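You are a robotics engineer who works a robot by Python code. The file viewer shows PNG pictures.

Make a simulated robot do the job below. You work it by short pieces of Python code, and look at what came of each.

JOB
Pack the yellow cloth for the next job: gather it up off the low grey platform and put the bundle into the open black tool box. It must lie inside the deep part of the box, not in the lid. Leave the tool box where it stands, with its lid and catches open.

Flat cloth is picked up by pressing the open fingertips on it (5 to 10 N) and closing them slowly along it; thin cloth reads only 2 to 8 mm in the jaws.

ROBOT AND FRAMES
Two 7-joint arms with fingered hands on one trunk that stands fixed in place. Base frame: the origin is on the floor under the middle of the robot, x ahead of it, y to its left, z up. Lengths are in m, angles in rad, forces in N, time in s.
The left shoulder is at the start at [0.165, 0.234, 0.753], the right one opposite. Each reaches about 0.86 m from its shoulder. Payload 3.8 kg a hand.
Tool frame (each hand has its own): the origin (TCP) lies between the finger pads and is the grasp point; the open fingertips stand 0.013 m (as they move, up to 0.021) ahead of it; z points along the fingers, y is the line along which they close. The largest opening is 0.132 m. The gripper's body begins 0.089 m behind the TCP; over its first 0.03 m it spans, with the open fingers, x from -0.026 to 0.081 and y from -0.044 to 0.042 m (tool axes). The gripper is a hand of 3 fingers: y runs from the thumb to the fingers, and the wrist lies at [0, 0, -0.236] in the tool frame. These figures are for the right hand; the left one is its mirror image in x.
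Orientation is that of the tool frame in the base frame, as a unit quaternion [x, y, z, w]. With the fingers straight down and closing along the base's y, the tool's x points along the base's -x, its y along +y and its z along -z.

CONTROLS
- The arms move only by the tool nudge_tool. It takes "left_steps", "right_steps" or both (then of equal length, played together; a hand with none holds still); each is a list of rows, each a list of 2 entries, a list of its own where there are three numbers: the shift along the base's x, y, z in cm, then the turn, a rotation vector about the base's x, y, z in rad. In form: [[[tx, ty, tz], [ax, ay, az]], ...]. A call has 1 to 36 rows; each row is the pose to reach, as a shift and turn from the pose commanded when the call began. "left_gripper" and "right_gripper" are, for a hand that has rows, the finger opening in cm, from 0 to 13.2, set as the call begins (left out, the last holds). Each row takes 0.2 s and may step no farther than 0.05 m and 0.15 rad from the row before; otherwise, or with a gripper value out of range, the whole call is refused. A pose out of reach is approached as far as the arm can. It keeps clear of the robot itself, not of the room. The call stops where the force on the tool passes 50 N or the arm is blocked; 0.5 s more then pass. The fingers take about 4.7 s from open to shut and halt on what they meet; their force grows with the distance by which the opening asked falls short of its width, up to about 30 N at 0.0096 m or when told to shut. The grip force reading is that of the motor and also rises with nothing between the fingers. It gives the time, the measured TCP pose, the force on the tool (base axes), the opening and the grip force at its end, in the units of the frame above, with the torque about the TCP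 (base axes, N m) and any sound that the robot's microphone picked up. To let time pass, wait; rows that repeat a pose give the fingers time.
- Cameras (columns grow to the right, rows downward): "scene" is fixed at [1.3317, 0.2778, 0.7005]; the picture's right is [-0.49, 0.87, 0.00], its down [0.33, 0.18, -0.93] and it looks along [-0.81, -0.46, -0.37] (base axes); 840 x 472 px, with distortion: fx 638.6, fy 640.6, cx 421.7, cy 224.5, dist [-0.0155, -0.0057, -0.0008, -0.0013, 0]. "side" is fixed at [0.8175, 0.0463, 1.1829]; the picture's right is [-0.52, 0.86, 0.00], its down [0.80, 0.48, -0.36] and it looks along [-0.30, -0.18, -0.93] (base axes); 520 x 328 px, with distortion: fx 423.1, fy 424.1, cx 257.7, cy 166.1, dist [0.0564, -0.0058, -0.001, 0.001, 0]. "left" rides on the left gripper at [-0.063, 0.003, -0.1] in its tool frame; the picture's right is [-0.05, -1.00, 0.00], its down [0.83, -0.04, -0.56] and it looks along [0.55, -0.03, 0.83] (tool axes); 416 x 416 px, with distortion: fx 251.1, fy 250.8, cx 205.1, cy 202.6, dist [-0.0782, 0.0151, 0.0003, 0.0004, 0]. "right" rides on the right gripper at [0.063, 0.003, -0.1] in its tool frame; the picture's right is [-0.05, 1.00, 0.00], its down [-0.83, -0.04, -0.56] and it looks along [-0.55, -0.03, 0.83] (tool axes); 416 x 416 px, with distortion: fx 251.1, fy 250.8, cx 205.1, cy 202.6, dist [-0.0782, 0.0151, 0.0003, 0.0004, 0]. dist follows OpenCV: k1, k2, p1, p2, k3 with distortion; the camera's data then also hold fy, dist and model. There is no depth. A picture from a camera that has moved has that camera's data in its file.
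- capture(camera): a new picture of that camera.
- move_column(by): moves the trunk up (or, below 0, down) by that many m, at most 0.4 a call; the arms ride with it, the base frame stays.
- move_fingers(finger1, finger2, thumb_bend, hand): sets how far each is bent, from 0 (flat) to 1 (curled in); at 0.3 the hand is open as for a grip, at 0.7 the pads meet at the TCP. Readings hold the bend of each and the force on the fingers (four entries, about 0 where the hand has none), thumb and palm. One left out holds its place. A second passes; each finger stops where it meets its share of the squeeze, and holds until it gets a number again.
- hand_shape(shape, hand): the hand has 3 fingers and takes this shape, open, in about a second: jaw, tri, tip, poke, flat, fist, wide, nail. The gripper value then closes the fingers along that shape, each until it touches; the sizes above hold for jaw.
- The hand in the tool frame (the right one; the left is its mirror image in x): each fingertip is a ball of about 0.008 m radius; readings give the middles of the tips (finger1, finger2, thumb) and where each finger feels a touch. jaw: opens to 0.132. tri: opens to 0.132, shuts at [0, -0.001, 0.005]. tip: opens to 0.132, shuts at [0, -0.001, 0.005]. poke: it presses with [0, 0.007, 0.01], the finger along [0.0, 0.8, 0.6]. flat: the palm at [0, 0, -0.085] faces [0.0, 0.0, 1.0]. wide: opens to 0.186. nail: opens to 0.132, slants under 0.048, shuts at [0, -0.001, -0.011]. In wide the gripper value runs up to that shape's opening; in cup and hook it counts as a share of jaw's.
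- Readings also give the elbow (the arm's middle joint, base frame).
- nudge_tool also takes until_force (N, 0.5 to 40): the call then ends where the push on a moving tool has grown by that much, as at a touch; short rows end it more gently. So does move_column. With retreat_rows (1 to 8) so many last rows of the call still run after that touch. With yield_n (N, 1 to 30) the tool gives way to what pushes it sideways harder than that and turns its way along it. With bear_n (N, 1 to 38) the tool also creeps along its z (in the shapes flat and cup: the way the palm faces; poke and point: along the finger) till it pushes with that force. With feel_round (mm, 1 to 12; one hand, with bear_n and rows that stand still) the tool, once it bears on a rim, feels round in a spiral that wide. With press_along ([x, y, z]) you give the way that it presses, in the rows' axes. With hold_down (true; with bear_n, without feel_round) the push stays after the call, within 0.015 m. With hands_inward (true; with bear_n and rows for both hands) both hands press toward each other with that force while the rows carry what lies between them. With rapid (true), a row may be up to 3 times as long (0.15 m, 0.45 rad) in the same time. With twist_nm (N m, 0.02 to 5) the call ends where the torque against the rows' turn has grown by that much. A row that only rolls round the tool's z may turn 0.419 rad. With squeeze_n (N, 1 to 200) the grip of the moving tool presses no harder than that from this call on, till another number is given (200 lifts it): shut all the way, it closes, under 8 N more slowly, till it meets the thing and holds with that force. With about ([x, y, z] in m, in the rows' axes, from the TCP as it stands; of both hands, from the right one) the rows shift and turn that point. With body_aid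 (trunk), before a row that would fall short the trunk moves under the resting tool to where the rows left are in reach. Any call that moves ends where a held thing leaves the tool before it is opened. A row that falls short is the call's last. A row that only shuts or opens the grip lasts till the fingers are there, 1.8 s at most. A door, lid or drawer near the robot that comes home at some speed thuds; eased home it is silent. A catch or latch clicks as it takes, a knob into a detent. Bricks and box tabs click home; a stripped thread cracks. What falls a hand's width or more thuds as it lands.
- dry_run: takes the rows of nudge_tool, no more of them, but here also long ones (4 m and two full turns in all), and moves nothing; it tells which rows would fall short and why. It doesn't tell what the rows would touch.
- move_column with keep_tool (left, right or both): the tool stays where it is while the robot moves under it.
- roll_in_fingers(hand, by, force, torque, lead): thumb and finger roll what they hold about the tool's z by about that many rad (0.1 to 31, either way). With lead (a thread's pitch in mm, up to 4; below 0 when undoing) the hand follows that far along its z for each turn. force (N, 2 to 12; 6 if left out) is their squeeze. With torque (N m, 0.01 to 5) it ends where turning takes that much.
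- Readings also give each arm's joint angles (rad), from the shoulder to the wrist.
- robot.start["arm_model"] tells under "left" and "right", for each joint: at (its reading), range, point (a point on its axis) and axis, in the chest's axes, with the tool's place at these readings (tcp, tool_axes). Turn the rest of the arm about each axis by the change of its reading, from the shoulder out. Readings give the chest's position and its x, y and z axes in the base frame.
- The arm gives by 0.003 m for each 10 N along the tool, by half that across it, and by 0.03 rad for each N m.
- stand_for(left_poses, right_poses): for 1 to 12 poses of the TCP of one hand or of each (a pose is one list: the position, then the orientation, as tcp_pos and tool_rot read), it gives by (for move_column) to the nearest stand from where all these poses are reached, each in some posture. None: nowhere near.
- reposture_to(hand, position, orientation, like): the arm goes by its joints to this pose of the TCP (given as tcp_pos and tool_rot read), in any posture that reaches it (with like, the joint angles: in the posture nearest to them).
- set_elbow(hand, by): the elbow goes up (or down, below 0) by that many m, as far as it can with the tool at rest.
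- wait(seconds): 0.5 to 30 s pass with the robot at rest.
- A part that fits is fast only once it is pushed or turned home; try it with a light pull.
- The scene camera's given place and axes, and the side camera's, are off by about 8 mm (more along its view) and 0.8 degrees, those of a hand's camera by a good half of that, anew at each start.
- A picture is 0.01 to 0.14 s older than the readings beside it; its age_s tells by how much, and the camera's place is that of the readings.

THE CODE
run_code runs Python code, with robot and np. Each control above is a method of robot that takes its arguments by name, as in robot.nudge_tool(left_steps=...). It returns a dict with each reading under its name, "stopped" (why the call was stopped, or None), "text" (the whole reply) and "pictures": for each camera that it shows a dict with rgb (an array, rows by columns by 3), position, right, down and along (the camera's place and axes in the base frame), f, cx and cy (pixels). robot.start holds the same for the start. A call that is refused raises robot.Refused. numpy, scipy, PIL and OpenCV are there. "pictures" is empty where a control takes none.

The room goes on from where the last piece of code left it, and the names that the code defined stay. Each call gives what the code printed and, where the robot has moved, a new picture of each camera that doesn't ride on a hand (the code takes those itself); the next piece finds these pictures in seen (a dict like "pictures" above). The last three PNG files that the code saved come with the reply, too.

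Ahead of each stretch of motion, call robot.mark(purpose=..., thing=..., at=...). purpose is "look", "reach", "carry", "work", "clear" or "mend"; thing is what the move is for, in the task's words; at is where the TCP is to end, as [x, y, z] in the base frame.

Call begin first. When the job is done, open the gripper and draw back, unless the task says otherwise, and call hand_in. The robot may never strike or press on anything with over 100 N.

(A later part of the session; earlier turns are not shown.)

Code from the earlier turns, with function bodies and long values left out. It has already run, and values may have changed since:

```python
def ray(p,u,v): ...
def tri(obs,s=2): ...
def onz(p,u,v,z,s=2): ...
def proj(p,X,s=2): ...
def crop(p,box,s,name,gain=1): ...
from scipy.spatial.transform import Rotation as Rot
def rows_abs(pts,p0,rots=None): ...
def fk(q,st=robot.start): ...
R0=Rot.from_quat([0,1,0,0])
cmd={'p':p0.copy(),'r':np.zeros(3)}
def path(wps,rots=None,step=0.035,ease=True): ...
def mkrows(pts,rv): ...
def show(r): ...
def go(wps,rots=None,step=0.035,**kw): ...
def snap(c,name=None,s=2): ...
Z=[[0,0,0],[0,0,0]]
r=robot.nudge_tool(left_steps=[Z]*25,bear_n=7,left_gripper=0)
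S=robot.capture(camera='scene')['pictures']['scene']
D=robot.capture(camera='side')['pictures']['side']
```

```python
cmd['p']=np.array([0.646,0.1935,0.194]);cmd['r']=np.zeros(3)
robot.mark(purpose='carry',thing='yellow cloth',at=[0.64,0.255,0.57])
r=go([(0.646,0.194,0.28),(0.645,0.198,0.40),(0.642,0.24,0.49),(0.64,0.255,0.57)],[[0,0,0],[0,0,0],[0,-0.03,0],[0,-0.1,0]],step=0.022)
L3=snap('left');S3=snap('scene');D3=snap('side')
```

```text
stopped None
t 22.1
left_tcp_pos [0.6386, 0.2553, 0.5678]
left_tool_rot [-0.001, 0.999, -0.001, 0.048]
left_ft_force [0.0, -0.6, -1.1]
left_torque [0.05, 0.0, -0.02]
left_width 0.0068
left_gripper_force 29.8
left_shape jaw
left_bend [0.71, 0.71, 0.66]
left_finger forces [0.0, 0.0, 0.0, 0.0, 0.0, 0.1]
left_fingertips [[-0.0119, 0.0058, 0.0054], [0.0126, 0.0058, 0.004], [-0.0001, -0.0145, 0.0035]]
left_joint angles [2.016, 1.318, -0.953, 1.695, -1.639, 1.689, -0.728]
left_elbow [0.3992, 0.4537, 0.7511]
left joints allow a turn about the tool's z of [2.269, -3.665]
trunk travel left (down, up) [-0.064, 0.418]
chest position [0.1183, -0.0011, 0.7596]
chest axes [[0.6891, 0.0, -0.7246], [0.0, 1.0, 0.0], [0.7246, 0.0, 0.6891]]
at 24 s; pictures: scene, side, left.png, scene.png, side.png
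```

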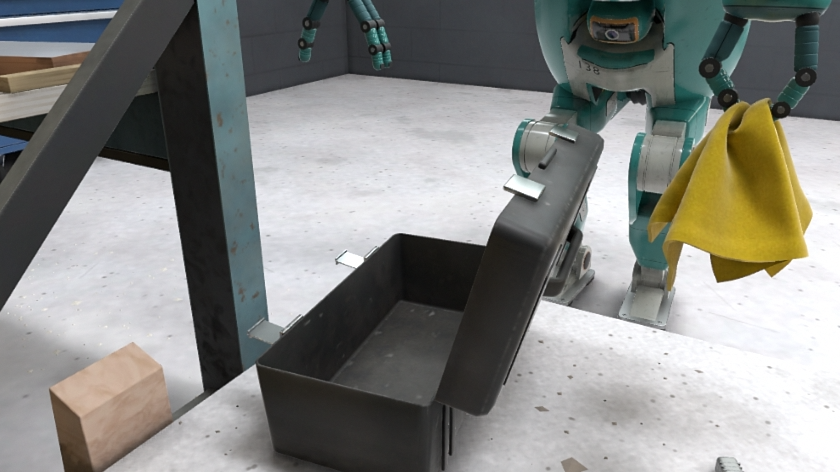

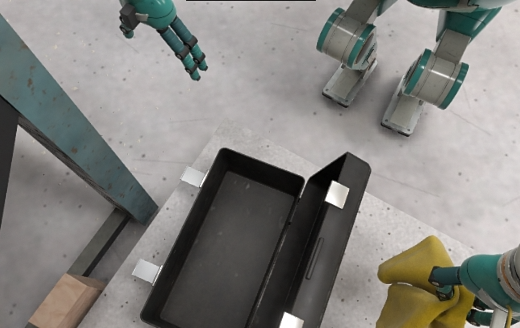

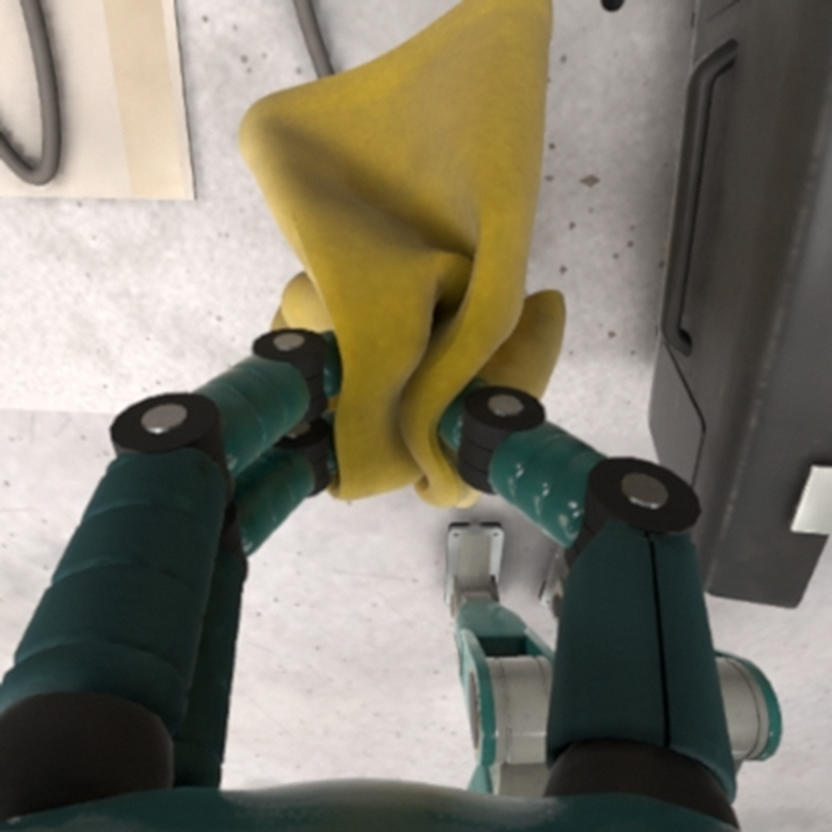

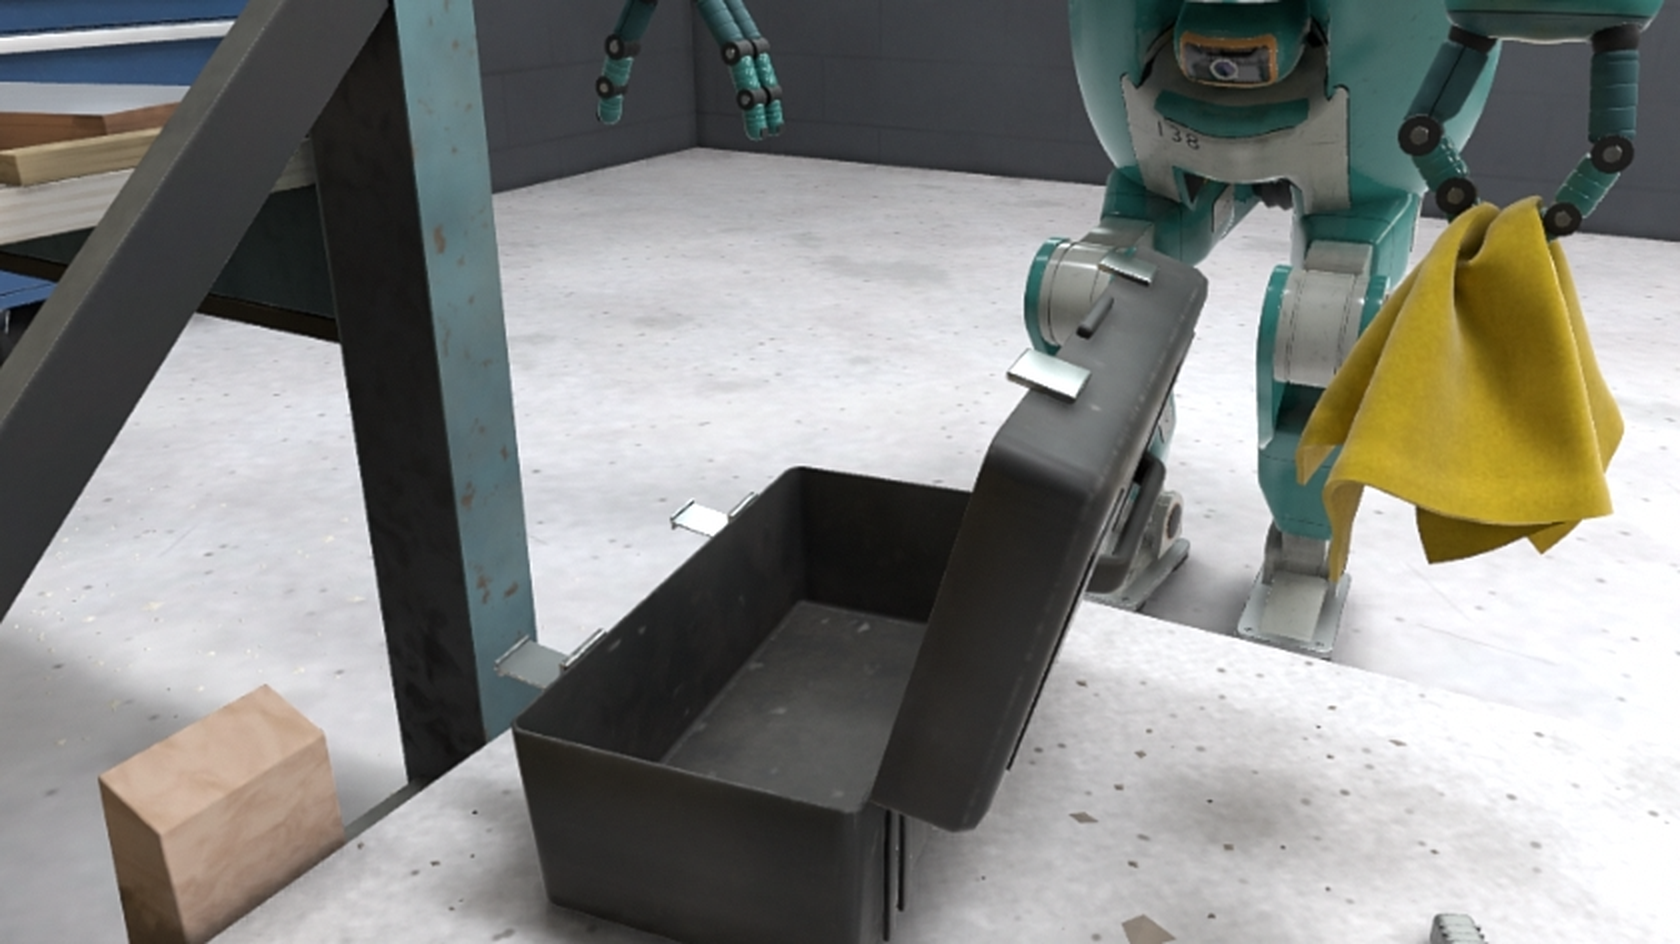

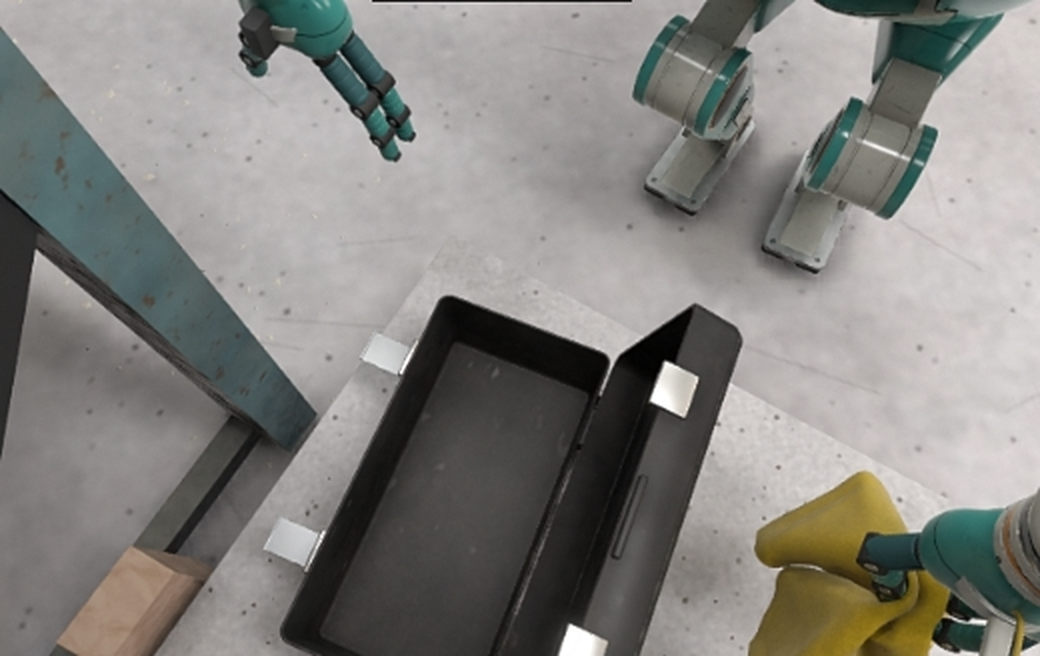

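```python
tcp=np.array(r['left_tcp_pos'])
for n,o in [('-y lobe',[(S3,1299,455),(D3,757,545),(L3,560,295)]),('+y lobe',[(S3,1622,430),(L3,288,285)]),('front +y',[(S3,1610,510),(L3,243,120)]),('rear lobe',[(D3,863,473),(L3,465,503)])]:
    X,e=tri(o);print(n,X,(X-tcp).round(3),e)
def onx(p,u,v,x,s=2):
    o,d=ray(p,(u+.5)/s-.5,(v+.5)/s-.5);return (o+d*(x-o[0])/d[0]).round(4)
for u,v in [(1335,583),(1430,563),(1543,554),(1328,490)]:
    print((u,v),[ (onx(S3,u,v,x)-tcp).round(3) for x in (0.56,0.64,0.72,0.76)])
print(proj(S3,tcp),proj(D3,tcp))
print(onz(D3,750,645,0.43)-tcp,onz(D3,863,473,0.43)-tcp)
print(onz(L3,795,606,0.50),onz(L3,710,592,0.487))
```

```text
-y lobe [0.6296 0.1774 0.4291] [-0.009 -0.078 -0.139] [0.002, 0.0021, 0.0029]
+y lobe [0.6367 0.3158 0.4733] [-0.002  0.06  -0.094] [0.0106, 0.0106]
front +y [0.6971 0.3241 0.4562] [ 0.059  0.069 -0.112] [0.0008, 0.0008]
rear lobe [0.5432 0.2205 0.4838] [-0.095 -0.035 -0.084] [0.0053, 0.0053]
(1335, 583) [array([-0.079, -0.057, -0.245]), array([ 0.001, -0.049, -0.206]), array([ 0.081, -0.041, -0.167]), array([ 0.121, -0.037, -0.147])]
(1430, 563) [array([-0.079, -0.006, -0.218]), array([ 0.001, -0.003, -0.182]), array([ 0.081,  0.   , -0.145]), array([ 0.121,  0.001, -0.127])]
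(1543, 554) [array([-0.079,  0.052, -0.198]), array([ 0.001,  0.049, -0.164]), array([ 0.081,  0.046, -0.129]), array([ 0.121,  0.044, -0.112])]
(1328, 490) [array([-0.079, -0.07 , -0.184]), array([ 0.001, -0.06 , -0.151]), array([ 0.081, -0.051, -0.118]), array([ 0.121, -0.046, -0.102])]
[[1500.38207972  228.98191849]] [[911.46334434 590.78285332]]
[ 0.0694 -0.0492 -0.1378] [-0.1119 -0.0256 -0.1378]
[0.486  0.0376 0.5   ] [0.4823 0.0792 0.487 ]
at 24 s; pictures: none, as the robot has not moved
```

```python
wps=[(0.642,0.25,0.68),(0.65,0.20,0.755),(0.66,0.10,0.775),(0.672,-0.02,0.77),(0.683,-0.09,0.71),(0.685,-0.1,0.62),(0.685,-0.098,0.52)]
rots=[[0,-0.2,0.0],[0,-0.28,0.01],[0,-0.32,0.03],[0,-0.32,0.06],[0,-0.3,0.08],[0,-0.25,0.1],[0,-0.2,0.1]]
pts,rv=path(wps,rots,0.028)
t=robot.dry_run(left_steps=mkrows(pts,rv))['text'];print(len(pts),t)
if t.startswith('every row'):
    robot.mark(purpose='carry',thing='yellow cloth',at=[0.685,-0.098,0.52])
    r=go(wps,rots,step=0.028)
    R4=snap('right');L4=snap('left');D4=snap('side');S4=robot.capture(camera='scene')['pictures']['scene']
```

```text
31 every row is in reach
left fingertips at the last pose, as now bent (base frame): [[0.696, -0.092, 0.517], [0.673, -0.094, 0.513], [0.686, -0.113, 0.516]]
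stopped None
t 31.2
left_tcp_pos [0.6855, -0.0979, 0.5178]
left_tool_rot [-0.05, 0.994, 0.0, 0.098]
left_ft_force [0.1, -0.5, -1.3]
left_torque [0.03, 0.04, -0.03]
left_width 0.0064
left_gripper_force 29.6
left_shape jaw
left_bend [0.71, 0.71, 0.66]
left_finger forces [0.1, 0.0, 0.0, 0.0, 0.0, 0.1]
left_fingertips [[-0.0119, 0.0058, 0.0054], [0.0126, 0.0058, 0.004], [-0.0001, -0.0145, 0.0035]]
left_joint angles [2.365, 0.358, -1.337, 0.955, -1.789, 1.497, -0.354]
left_elbow [0.4792, 0.1538, 0.7477]
left joints allow a turn about the tool's z of [2.618, -3.491]
trunk travel left (down, up) [-0.064, 0.418]
chest position [0.118, -0.001, 0.7587]
chest axes [[0.6885, 0.0, -0.7253], [0.0, 1.0, 0.0], [0.7253, 0.0, 0.6885]]
at 32 s; pictures: scene, side, right.png, left.png, side.png
```

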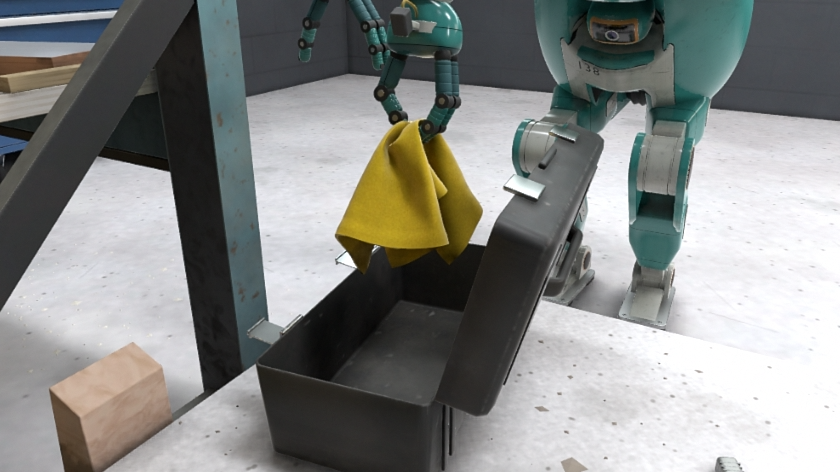

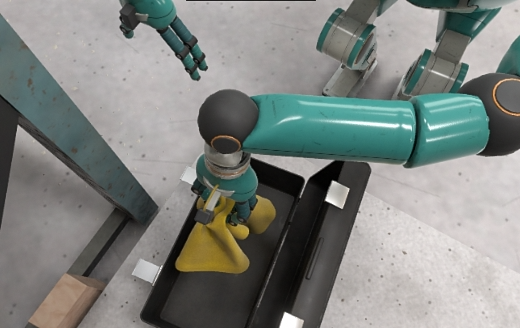

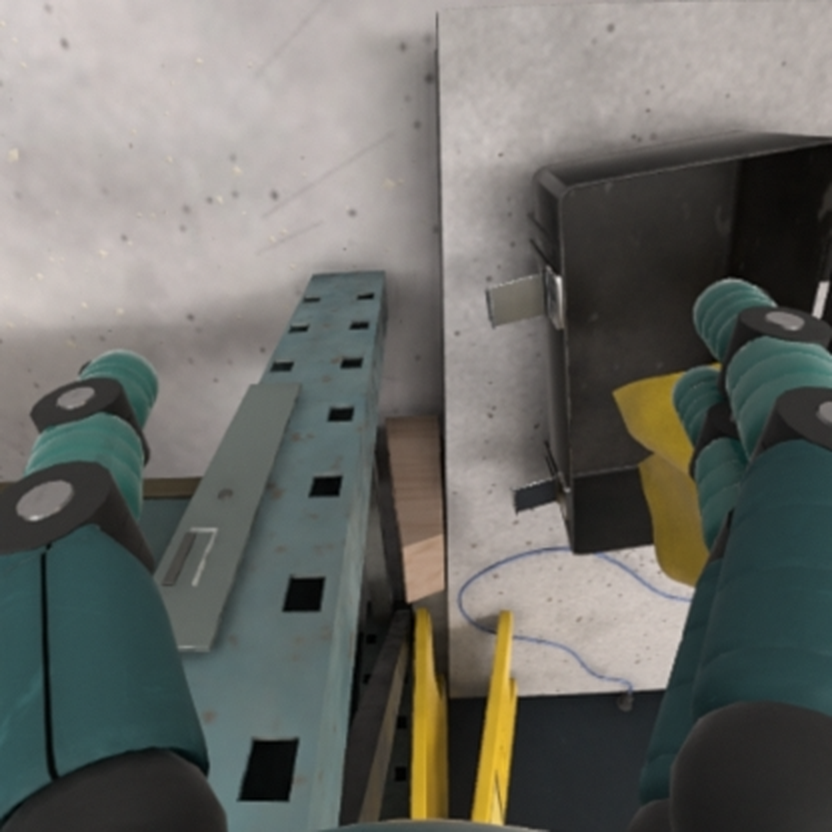

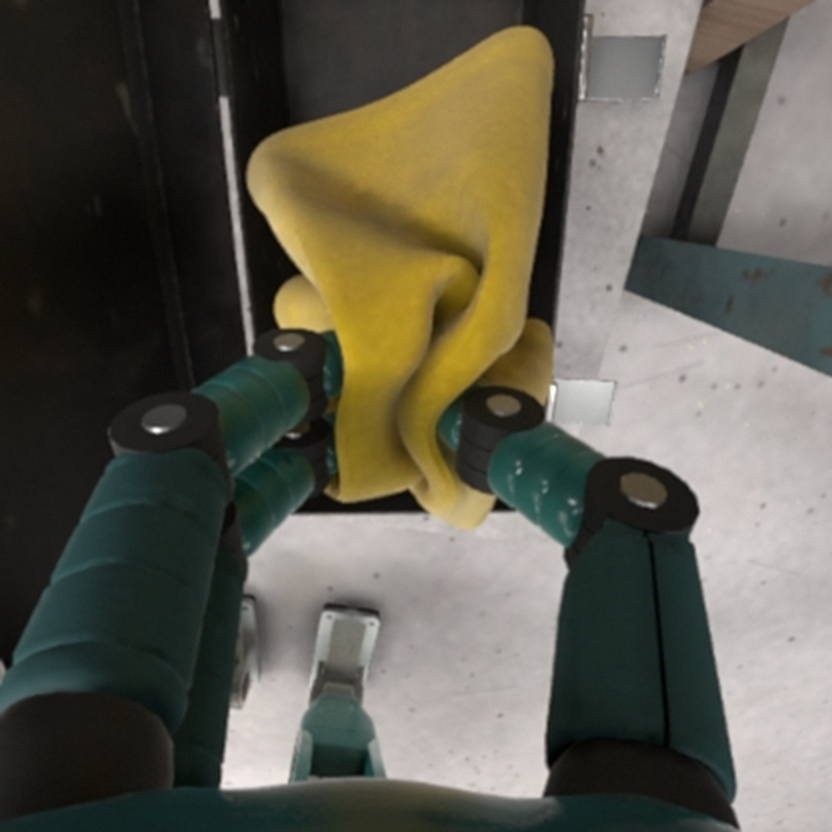

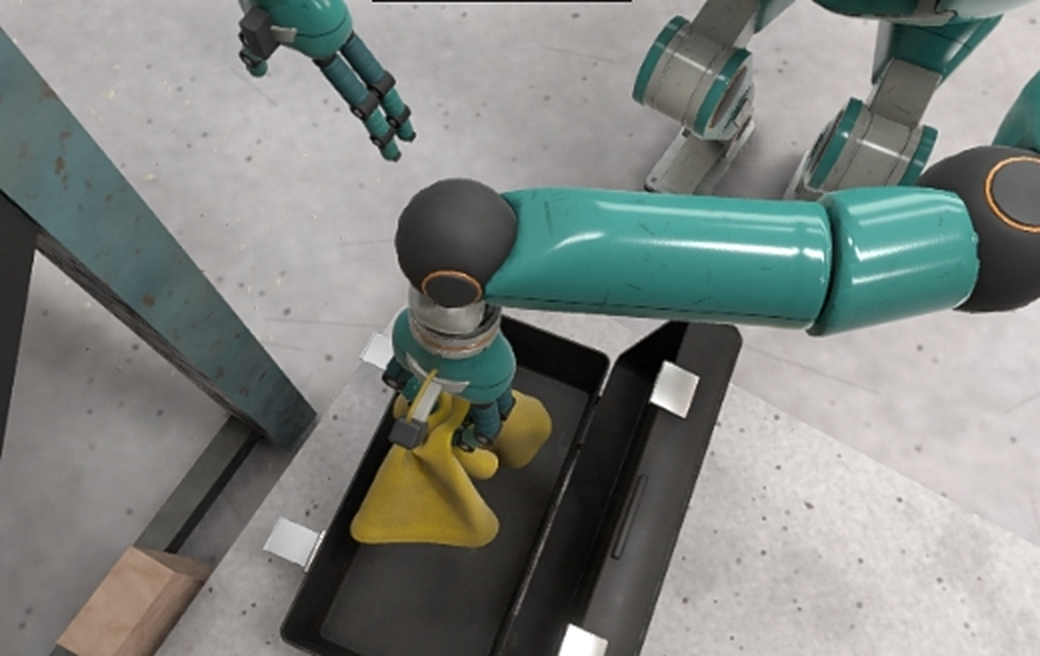

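```python
from scipy.optimize import least_squares
st=r
a=np.radians(8.5);bu=np.array([np.cos(a),np.sin(a),0]);bv=np.array([-np.sin(a),np.cos(a),0]);bc=np.array([0.70,-0.098,0])
def inbox(X): X=np.array(X)-bc;return np.array([X@bu,X@bv,X[2]]).round(3)
for n,o in [('corner near -y',[(R4,613,393),(S4,726,548)]),('front -y lobe',[(S4,672,470),(D4,353,532),(L4,535,30)]),('front +y',[(S4,896,486),(D4,495,535),(L4,250,165)]),('rear +y',[(S4,964,420),(D4,551,425)]),('mid +y',[(S4,894,380),(D4,497,468),(L4,280,295)])]:
    X,e=tri(o);print(n,X,inbox(X),e)
for u,v in [(583,20),(557,350),(222,100),(245,330),(400,513)]: print('rim',inbox(onz(L4,u,v,0.298)))
lid=[np.array([0.482,0.033,0.503])+bu*s+bv*t+np.array([0,0,-0.3*t]) for s in np.linspace(0,0.4,41) for t in (0,0.025,0.05)]+[np.array([0.566,0.051,0.512])+bu*s+bv*t for s in(-.02,0,.02) for t in (-0.02,0,0.02)]
lid=np.array(lid)
def segd(A,B,X):
    t=np.clip((X-A)@(B-A)/((B-A)@(B-A)),0,1);return np.linalg.norm(X-(A+t[:,None]*(B-A)),axis=1).min()
def ik(p,rv,q0):
    Rt=(Rot.from_rotvec(rv)*R0).as_matrix().T
    def f(q):
        pts,T=fk(q,st);return np.r_[(pts[-1]-p)*10,(T-Rt).ravel(),0.02*(q-q0)]
    return least_squares(f,q0).x
for x,y,tilt in [(0.685,-0.1,0.2),(0.67,-0.1,0.15),(0.66,-0.102,0.1),(0.685,-0.1,0.3)]:
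    q=np.array(st['left_joint angles'])
    for z in (0.45,0.38,0.32,0.29,0.26):
        q=ik(np.array([x,y,z]),[0,-tilt,0.1],q);pts,T=fk(q,st)
        if z<0.35: print(x,tilt,z,'elbow',pts[3].round(3),'q4',q[3].round(2),'err',np.linalg.norm(pts[-1]-[x,y,z]).round(3),'axis-lid',min(segd(pts[3],pts[5],lid),segd(pts[4],pts[5],lid)).round(3))
crop(S4,(300,90,520,330),4,'c1.png')
```

```text
corner near -y [ 0.686  -0.1723  0.3119] [-0.025 -0.071  0.312] [0.0055, 0.0055]
front -y lobe [ 0.7991 -0.1312  0.4169] [ 0.093 -0.047  0.417] [0.0034, 0.0049, 0.0062]
front +y [ 0.7356 -0.0246  0.4068] [0.046 0.067 0.407] [0.0016, 0.0051, 0.0045]
rear +y [ 0.6285 -0.0301  0.4122] [-0.061  0.078  0.412] [0.0003, 0.0003]
mid +y [ 0.6927 -0.0492  0.454 ] [-0.     0.049  0.454] [0.0013, 0.0041, 0.004]
rim [ 0.127 -0.099  0.298]
rim [-0.068 -0.103  0.298]
rim [0.085 0.108 0.298]
rim [-0.053  0.109  0.298]
rim [-0.201  0.006  0.298]
0.685 0.2 0.32 elbow [0.442 0.104 0.644] q4 0.54 err 0.0 axis-lid 0.085
0.685 0.2 0.29 elbow [0.414 0.064 0.631] q4 0.23 err 0.0 axis-lid 0.073
0.685 0.2 0.26 elbow [0.405 0.063 0.616] q4 0.19 err 0.004 axis-lid 0.055
0.67 0.15 0.32 elbow [0.445 0.111 0.644] q4 0.6 err 0.0 axis-lid 0.085
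0.67 0.15 0.29 elbow [0.426 0.084 0.63 ] q4 0.39 err 0.0 axis-lid 0.068
0.67 0.15 0.26 elbow [0.405 0.063 0.617] q4 0.19 err 0.003 axis-lid 0.057
0.66 0.1 0.32 elbow [0.444 0.108 0.644] q4 0.58 err 0.0 axis-lid 0.086
0.66 0.1 0.29 elbow [0.422 0.077 0.631] q4 0.33 err 0.0 axis-lid 0.071
0.66 0.1 0.26 elbow [0.406 0.062 0.618] q4 0.19 err 0.003 axis-lid 0.058
0.685 0.3 0.32 elbow [0.451 0.127 0.642] q4 0.75 err 0.0 axis-lid 0.078
0.685 0.3 0.29 elbow [0.437 0.11  0.626] q4 0.61 err 0.0 axis-lid 0.059
0.685 0.3 0.26 elbow [0.411 0.076 0.611] q4 0.33 err 0.0 axis-lid 0.052
at 32 s; pictures: c1.png
```

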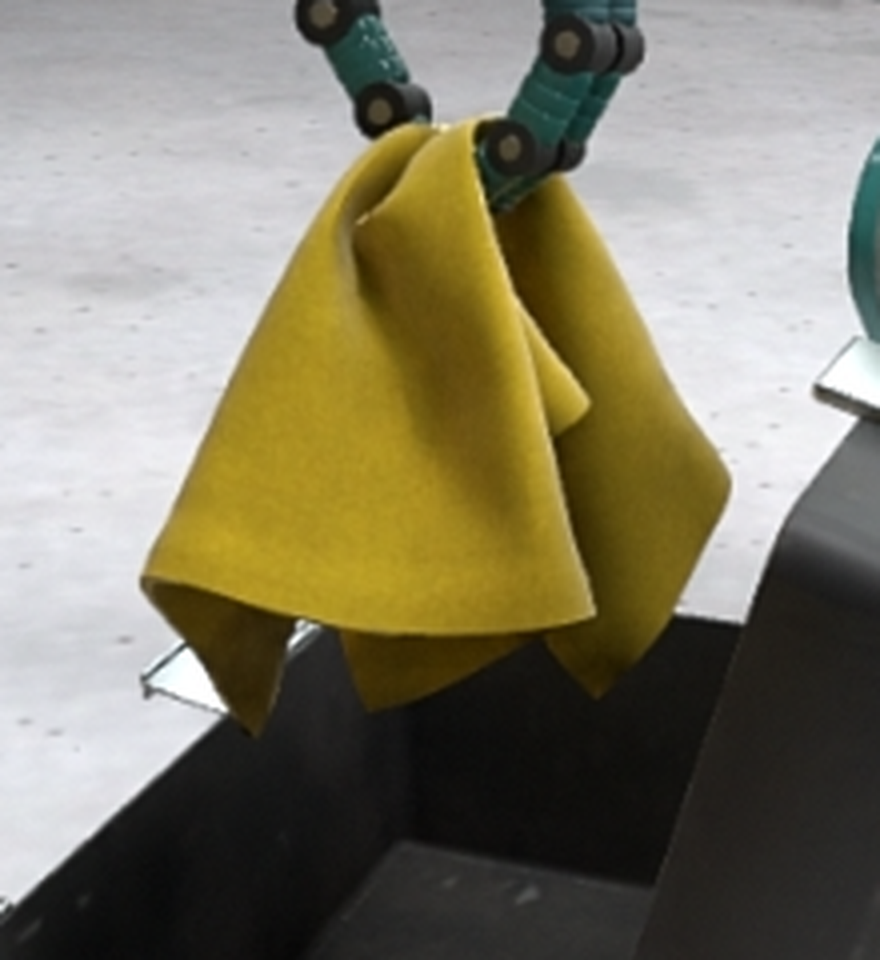

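```python
for x,y,tilt,roll in [(0.66,-0.105,0.2,0),(0.66,-0.105,0.25,0.1),(0.66,-0.105,0.3,0.15),(0.66,-0.105,0.4,0.2),(0.67,-0.103,0.4,0.2),(0.67,-0.103,0.35,0.15),(0.65,-0.105,0.3,0.2)]:
    q=np.array(st['left_joint angles'])
    for z in (0.45,0.38,0.32,0.29,0.265):
        q=ik(np.array([x,y,z]),[roll,-tilt,0.1],q);pts,T=fk(q,st)
    t=robot.dry_run(left_steps=mkrows(*path([(0.685,-0.098,0.40),(x,y,0.265)],[[0,-0.2,0.1],[roll,-tilt,0.1]],0.018)))['text'].split('\n')[0]
    print(x,tilt,roll,z,'elbow',pts[3].round(3),'q4',q[3].round(2),'axis-lid',min(segd(pts[3],pts[5],lid),segd(pts[4],pts[5],lid)).round(3),'wrist',pts[5].round(3),t[:120])
```

```text
0.66 0.2 0 0.265 elbow [0.421 0.089 0.615] q4 0.45 axis-lid 0.053 wrist [ 0.613 -0.107  0.497] every row is in reach
0.66 0.25 0.1 0.265 elbow [0.393 0.047 0.616] q4 0.21 axis-lid 0.076 wrist [ 0.601 -0.129  0.493] left hand would fall short: row 17, 18 (row 17: the arm is stretched; short by 0.006 m and 0.0 rad; the last pose is in 
0.66 0.3 0.15 0.265 elbow [0.386 0.04  0.614] q4 0.2 axis-lid 0.079 wrist [ 0.589 -0.14   0.489] left hand would fall short: row 17, 18 (row 17: the arm is stretched; short by 0.008 m and 0.017 rad; the last pose is i
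0.66 0.4 0.2 0.265 elbow [0.378 0.035 0.609] q4 0.21 axis-lid 0.082 wrist [ 0.57  -0.154  0.478] left hand would fall short: row 18 (row 18: the arm is stretched; short by 0.005 m and 0.017 rad; the last pose is in re
0.67 0.4 0.2 0.265 elbow [0.379 0.036 0.609] q4 0.19 axis-lid 0.079 wrist [ 0.577 -0.147  0.479] left hand would fall short: row 17, 18 (row 17: the arm is stretched; short by 0.01 m and 0.035 rad; the last pose is in
0.67 0.35 0.15 0.265 elbow [0.386 0.041 0.612] q4 0.2 axis-lid 0.076 wrist [ 0.588 -0.138  0.485] left hand would fall short: row 17, 18 (row 17: the arm is stretched; short by 0.006 m and 0.017 rad; the last pose is i
0.65 0.3 0.2 0.265 elbow [0.381 0.035 0.613] q4 0.2 axis-lid 0.084 wrist [ 0.579 -0.15   0.487] left hand would fall short: row 17, 18 (row 17: the arm is stretched; short by 0.01 m and 0.017 rad; the last pose is in
at 32 s; pictures: scene, side
```

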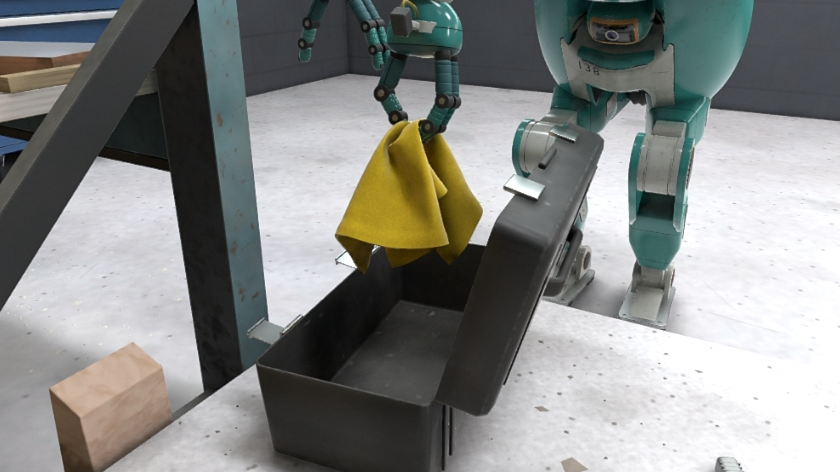

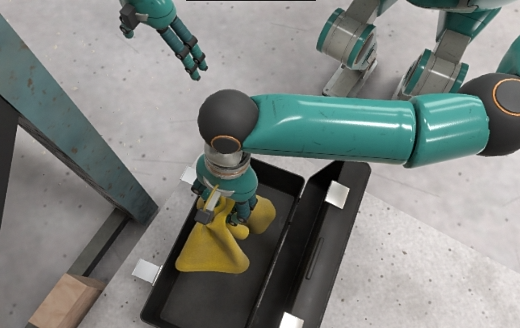

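```python
wps=[(0.685,-0.098,0.41),(0.662,-0.102,0.315)];rots=[[0.02,-0.22,0.1],[0.1,-0.28,0.1]]
t=robot.dry_run(left_steps=mkrows(*path(wps+[(0.648,-0.105,0.265)],rots+[[0.1,-0.32,0.1]],0.018)))['text'];print(t)
robot.mark(purpose='carry',thing='yellow cloth',at=[0.648,-0.105,0.265])
r=go(wps,rots,step=0.018)
st=r;pts,T=fk(r['left_joint angles'],r);print('axis-lid',min(segd(pts[3],pts[5],lid),segd(pts[4],pts[5],lid)))
R5=snap('right');L5=snap('left');S5=snap('scene')
```

```text
every row is in reach
left fingertips at the last pose, as now bent (base frame): [[0.659, -0.099, 0.264], [0.636, -0.101, 0.257], [0.65, -0.12, 0.26]]
stopped None
t 35.2
left_tcp_pos [0.6628, -0.1055, 0.3155]
left_tool_rot [-0.051, 0.988, 0.047, 0.138]
left_ft_force [0.6, -0.3, 0.1]
left_torque [0.0, 0.02, -0.04]
left_width 0.0063
left_gripper_force 30.1
left_shape jaw
left_bend [0.71, 0.71, 0.66]
left_finger forces [0.0, 0.0, 0.0, 0.0, 0.0, 0.0]
left_fingertips [[-0.0119, 0.0058, 0.0054], [0.0124, 0.0059, 0.0049], [-0.0001, -0.0145, 0.0035]]
left_joint angles [2.096, 0.115, -1.539, 0.693, -2.012, 1.222, -0.276]
left_elbow [0.4416, 0.103, 0.6423]
left joints allow a turn about the tool's z of [2.618, -3.491]
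trunk travel left (down, up) [-0.064, 0.418]
chest position [0.1181, -0.0011, 0.7587]
chest axes [[0.6884, 0.0001, -0.7253], [0.0, 1.0, 0.0001], [0.7253, -0.0001, 0.6884]]
axis-lid 0.08690488392653496
at 36 s; pictures: scene, side, right.png, left.png, scene.png
```

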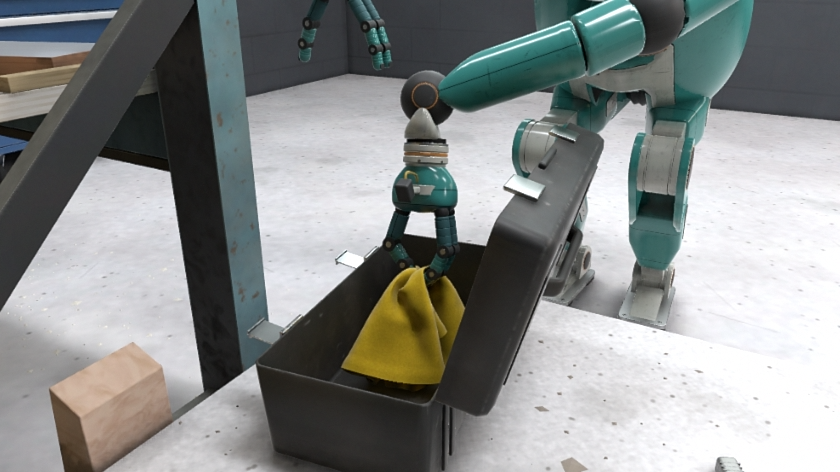

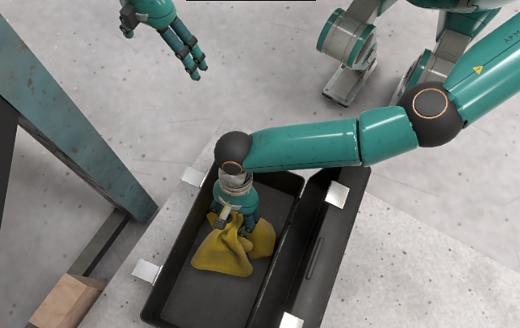

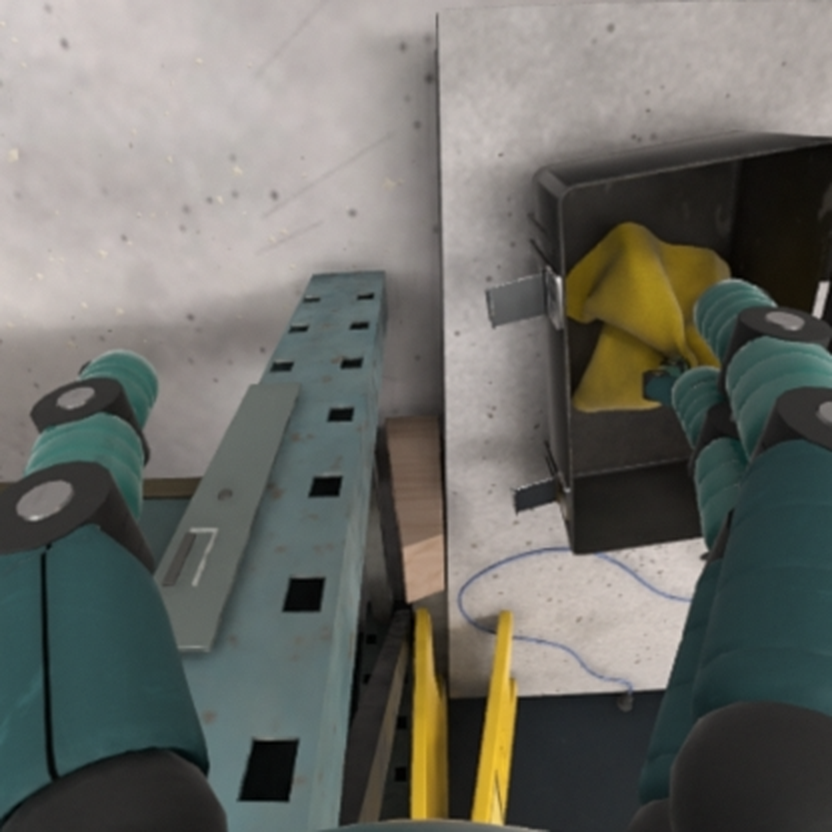

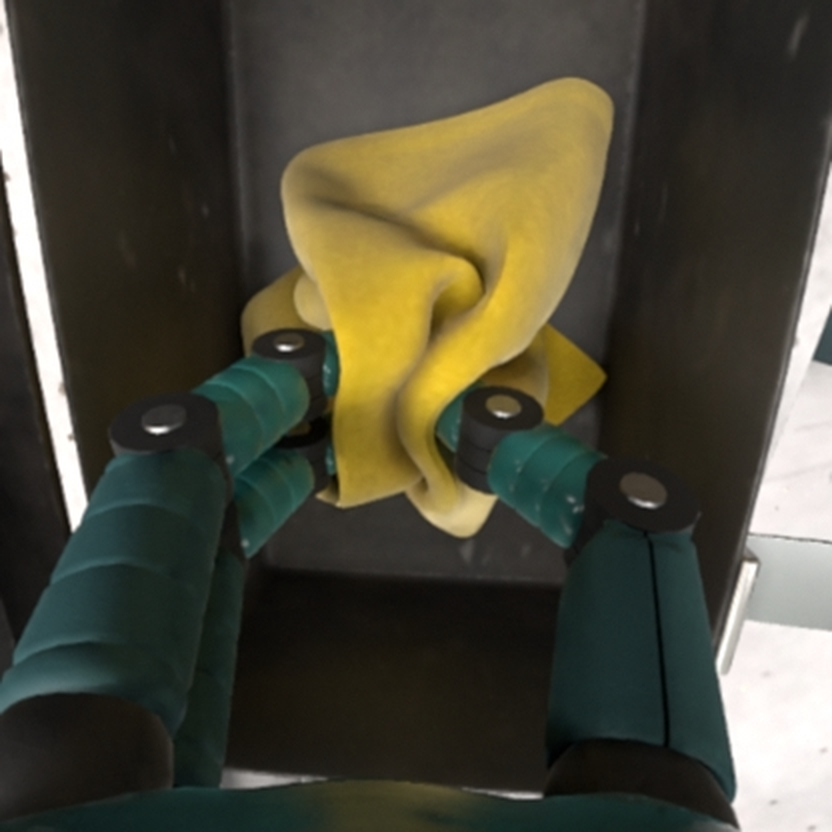

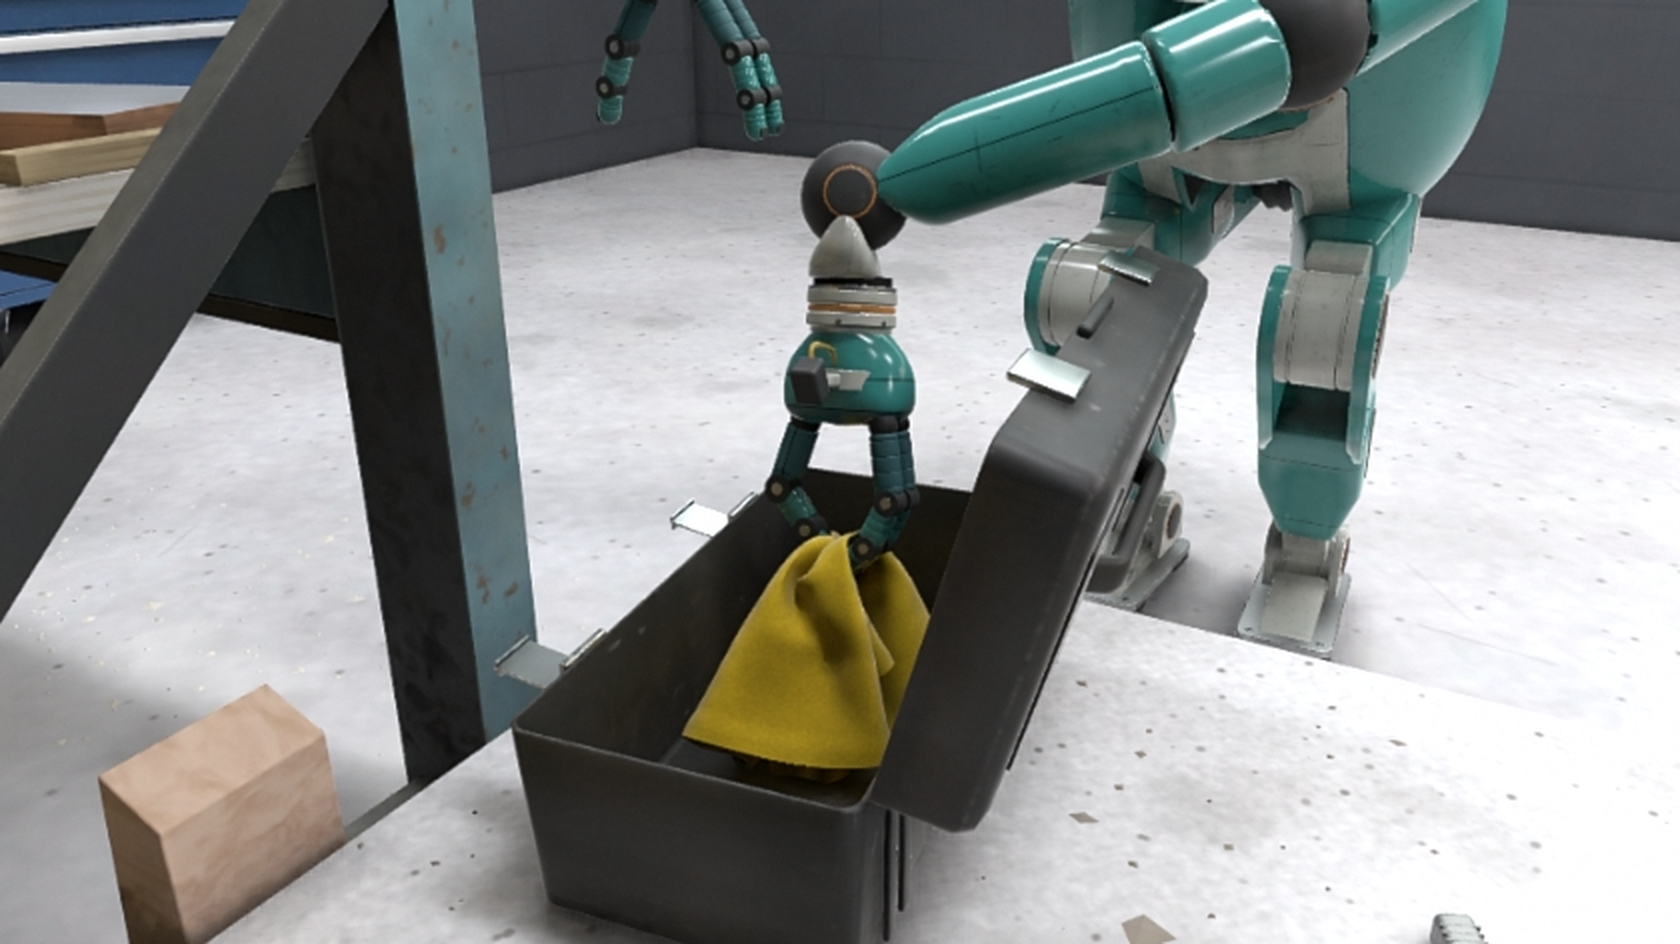

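```python
best=None
for tgt,rv in [((0.635,-0.108,0.255),[0.1,-0.32,0.1]),((0.64,-0.106,0.26),[0.1,-0.32,0.1]),((0.648,-0.105,0.265),[0.1,-0.32,0.1])]:
    q=np.array(st['left_joint angles']);m=1
    pp,rr=path([tgt],[rv],0.01)
    for p_,r_ in zip(pp,rr):
        q=ik(p_,r_,q);pts,T=fk(q,st);m=min(m,segd(pts[3],pts[5],lid),segd(pts[4],pts[5],lid))
    t=robot.dry_run(left_steps=mkrows(pp,rr))['text'].split('\n')[0];print(tgt,m,t)
    if best is None and t.startswith('every') and m>0.06: best=(tgt,rv)
if best:
    robot.mark(purpose='carry',thing='yellow cloth',at=list(best[0]))
    r=go([best[0]],[best[1]],step=0.01)
    st=r;pts,T=fk(r['left_joint angles'],r);print('axis-lid',min(segd(pts[3],pts[5],lid),segd(pts[4],pts[5],lid)))
    L6=snap('left');S6=snap('scene')
```

```text
(0.635, -0.108, 0.255) 0.05582635470082148 every row is in reach
(0.64, -0.106, 0.26) 0.05866045427838887 every row is in reach
(0.648, -0.105, 0.265) 0.0628705040546506 every row is in reach
stopped None
t 37.6
left_tcp_pos [0.6469, -0.1056, 0.2633]
left_tool_rot [-0.051, 0.985, 0.049, 0.159]
left_ft_force [0.1, -0.3, -0.6]
left_torque [-0.02, 0.01, 0.0]
left_width 0.0063
left_gripper_force 29.8
left_shape jaw
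left_bend [0.71, 0.71, 0.66]
left_finger forces [0.0, 0.1, 0.1, 0.0, 0.0, 0.0]
left_fingertips [[-0.0119, 0.0058, 0.0054], [0.0124, 0.0059, 0.0049], [-0.0001, -0.0145, 0.0035]]
left_joint angles [2.012, 0.04, -1.599, 0.6, -2.08, 1.124, -0.234]
left_elbow [0.4208, 0.0882, 0.6116]
left joints allow a turn about the tool's z of [2.793, -3.316]
trunk travel left (down, up) [-0.064, 0.418]
chest position [0.1181, -0.001, 0.7587]
chest axes [[0.6884, 0.0, -0.7253], [0.0, 1.0, 0.0], [0.7253, 0.0, 0.6884]]
axis-lid 0.06230746111676587
at 38 s; pictures: scene, side, left.png, scene.png
```

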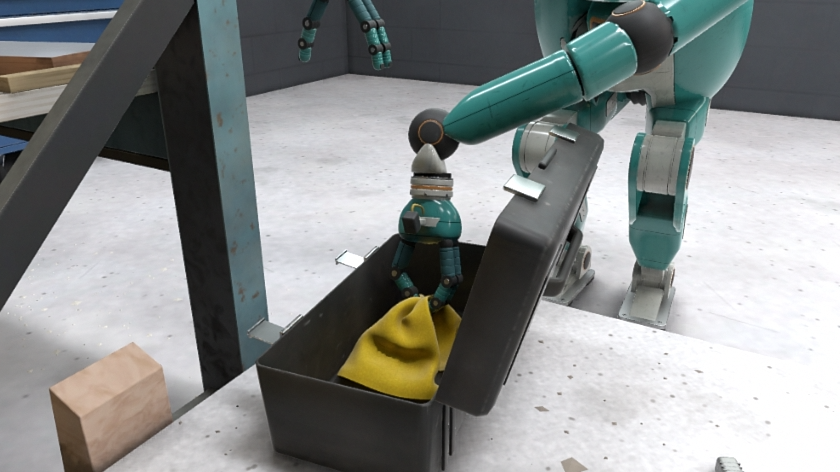

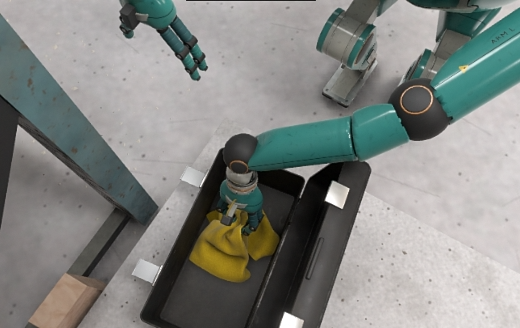

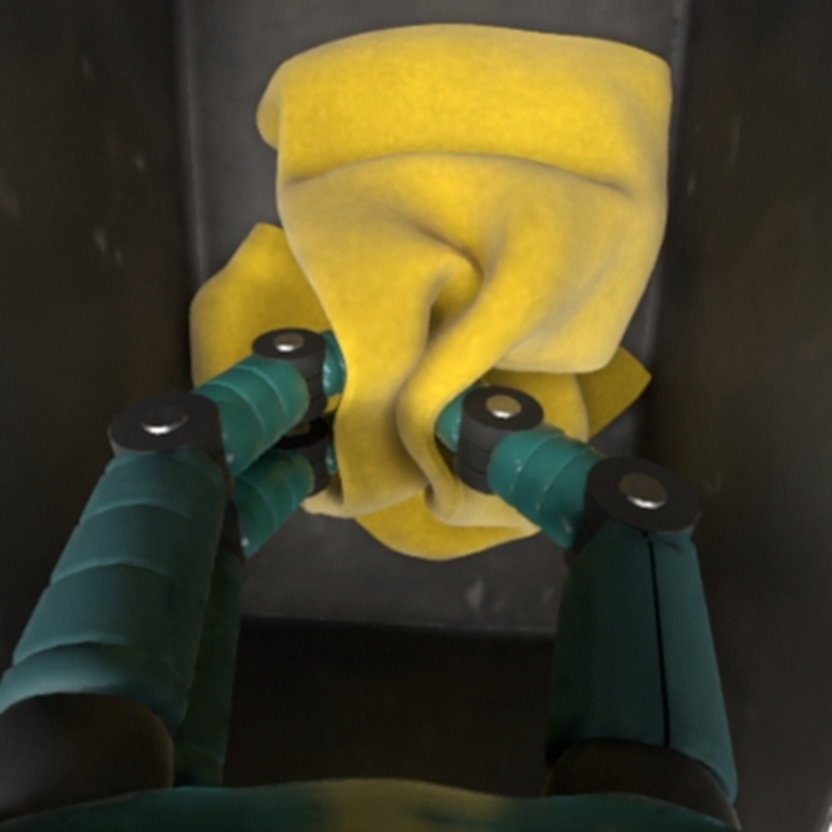

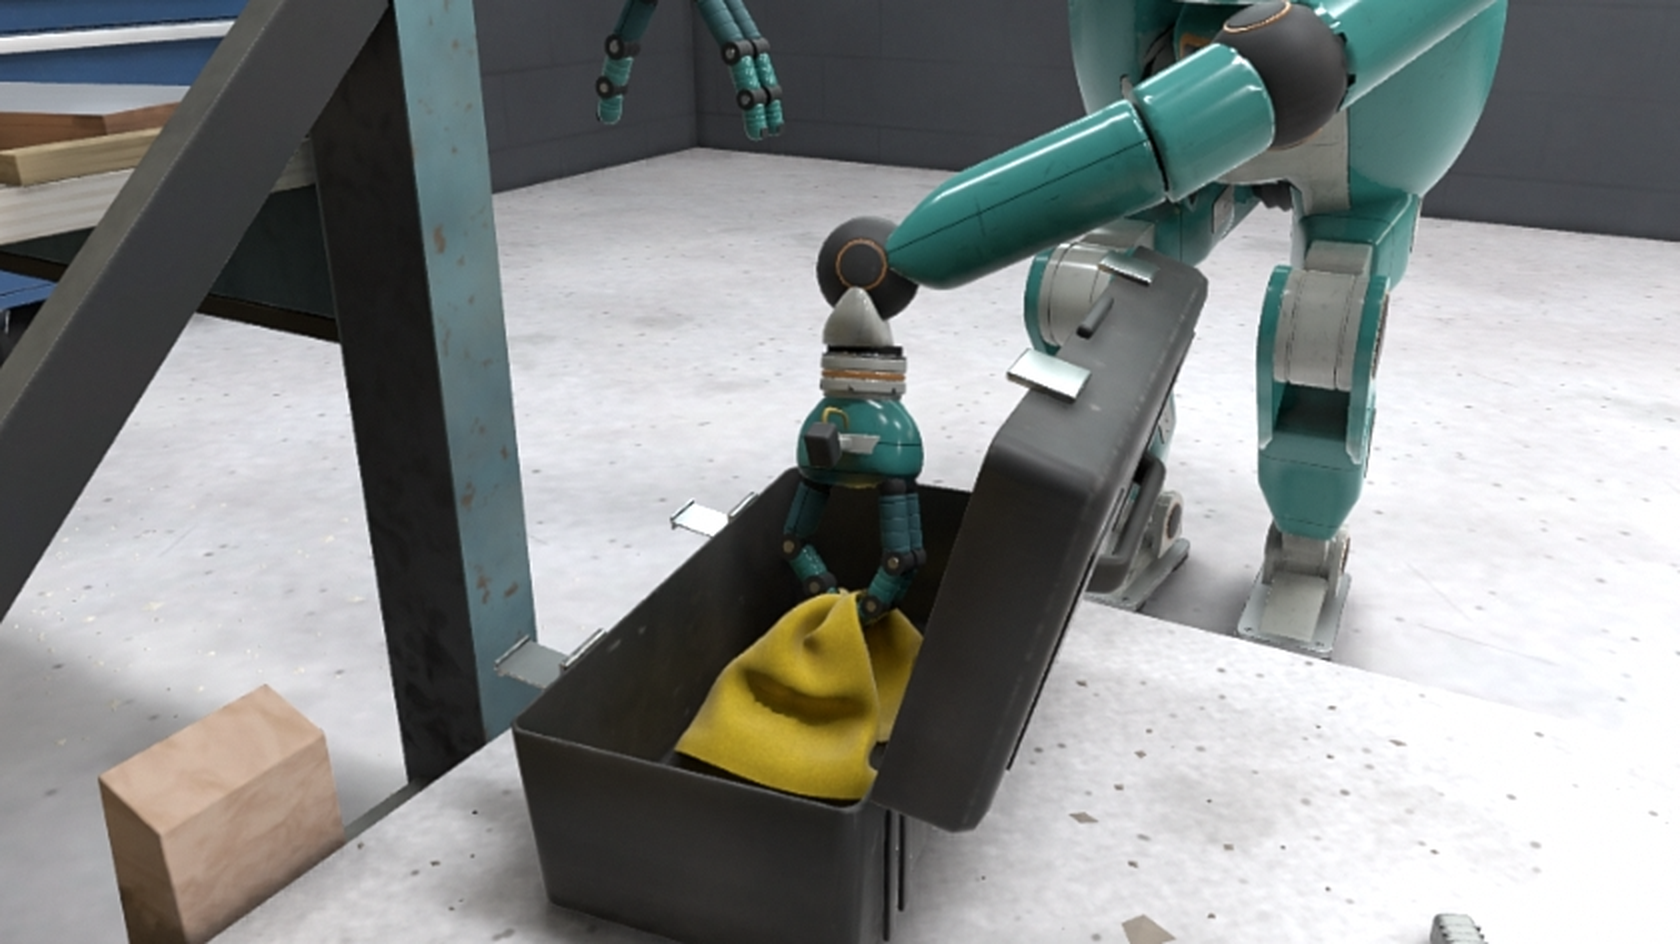

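```python
robot.mark(purpose='clear',thing='yellow cloth',at=[0.648,-0.105,0.265])
r=robot.nudge_tool(left_steps=[Z],left_gripper=9);show(r)
L7=snap('left')
```

```text
stopped None
t 38.8
left_tcp_pos [0.647, -0.1057, 0.2637]
left_tool_rot [-0.051, 0.985, 0.049, 0.159]
left_ft_force [-0.6, 0.2, 0.0]
left_mean force [-0.19, -0.11, 0.12]
left_torque [0.01, 0.0, -0.01]
left_width 0.0877
left_gripper_force 0.1
left_shape jaw
left_bend [0.43, 0.43, 0.44]
left_finger forces [0.0, 0.0, 0.1, 0.1, 0.1, 0.0]
left_fingertips [[-0.0115, 0.0533, 0.0057], [0.0113, 0.0526, 0.0043], [0.0001, -0.0541, 0.0042]]
left_joint angles [2.012, 0.042, -1.6, 0.602, -2.082, 1.124, -0.232]
left_elbow [0.4208, 0.0882, 0.6116]
left joints allow a turn about the tool's z of [2.793, -3.316]
trunk travel left (down, up) [-0.064, 0.418]
chest position [0.118, -0.001, 0.7587]
chest axes [[0.6885, 0.0, -0.7253], [0.0, 1.0, 0.0], [0.7253, 0.0, 0.6885]]
at 39 s; pictures: scene, side, left.png
```

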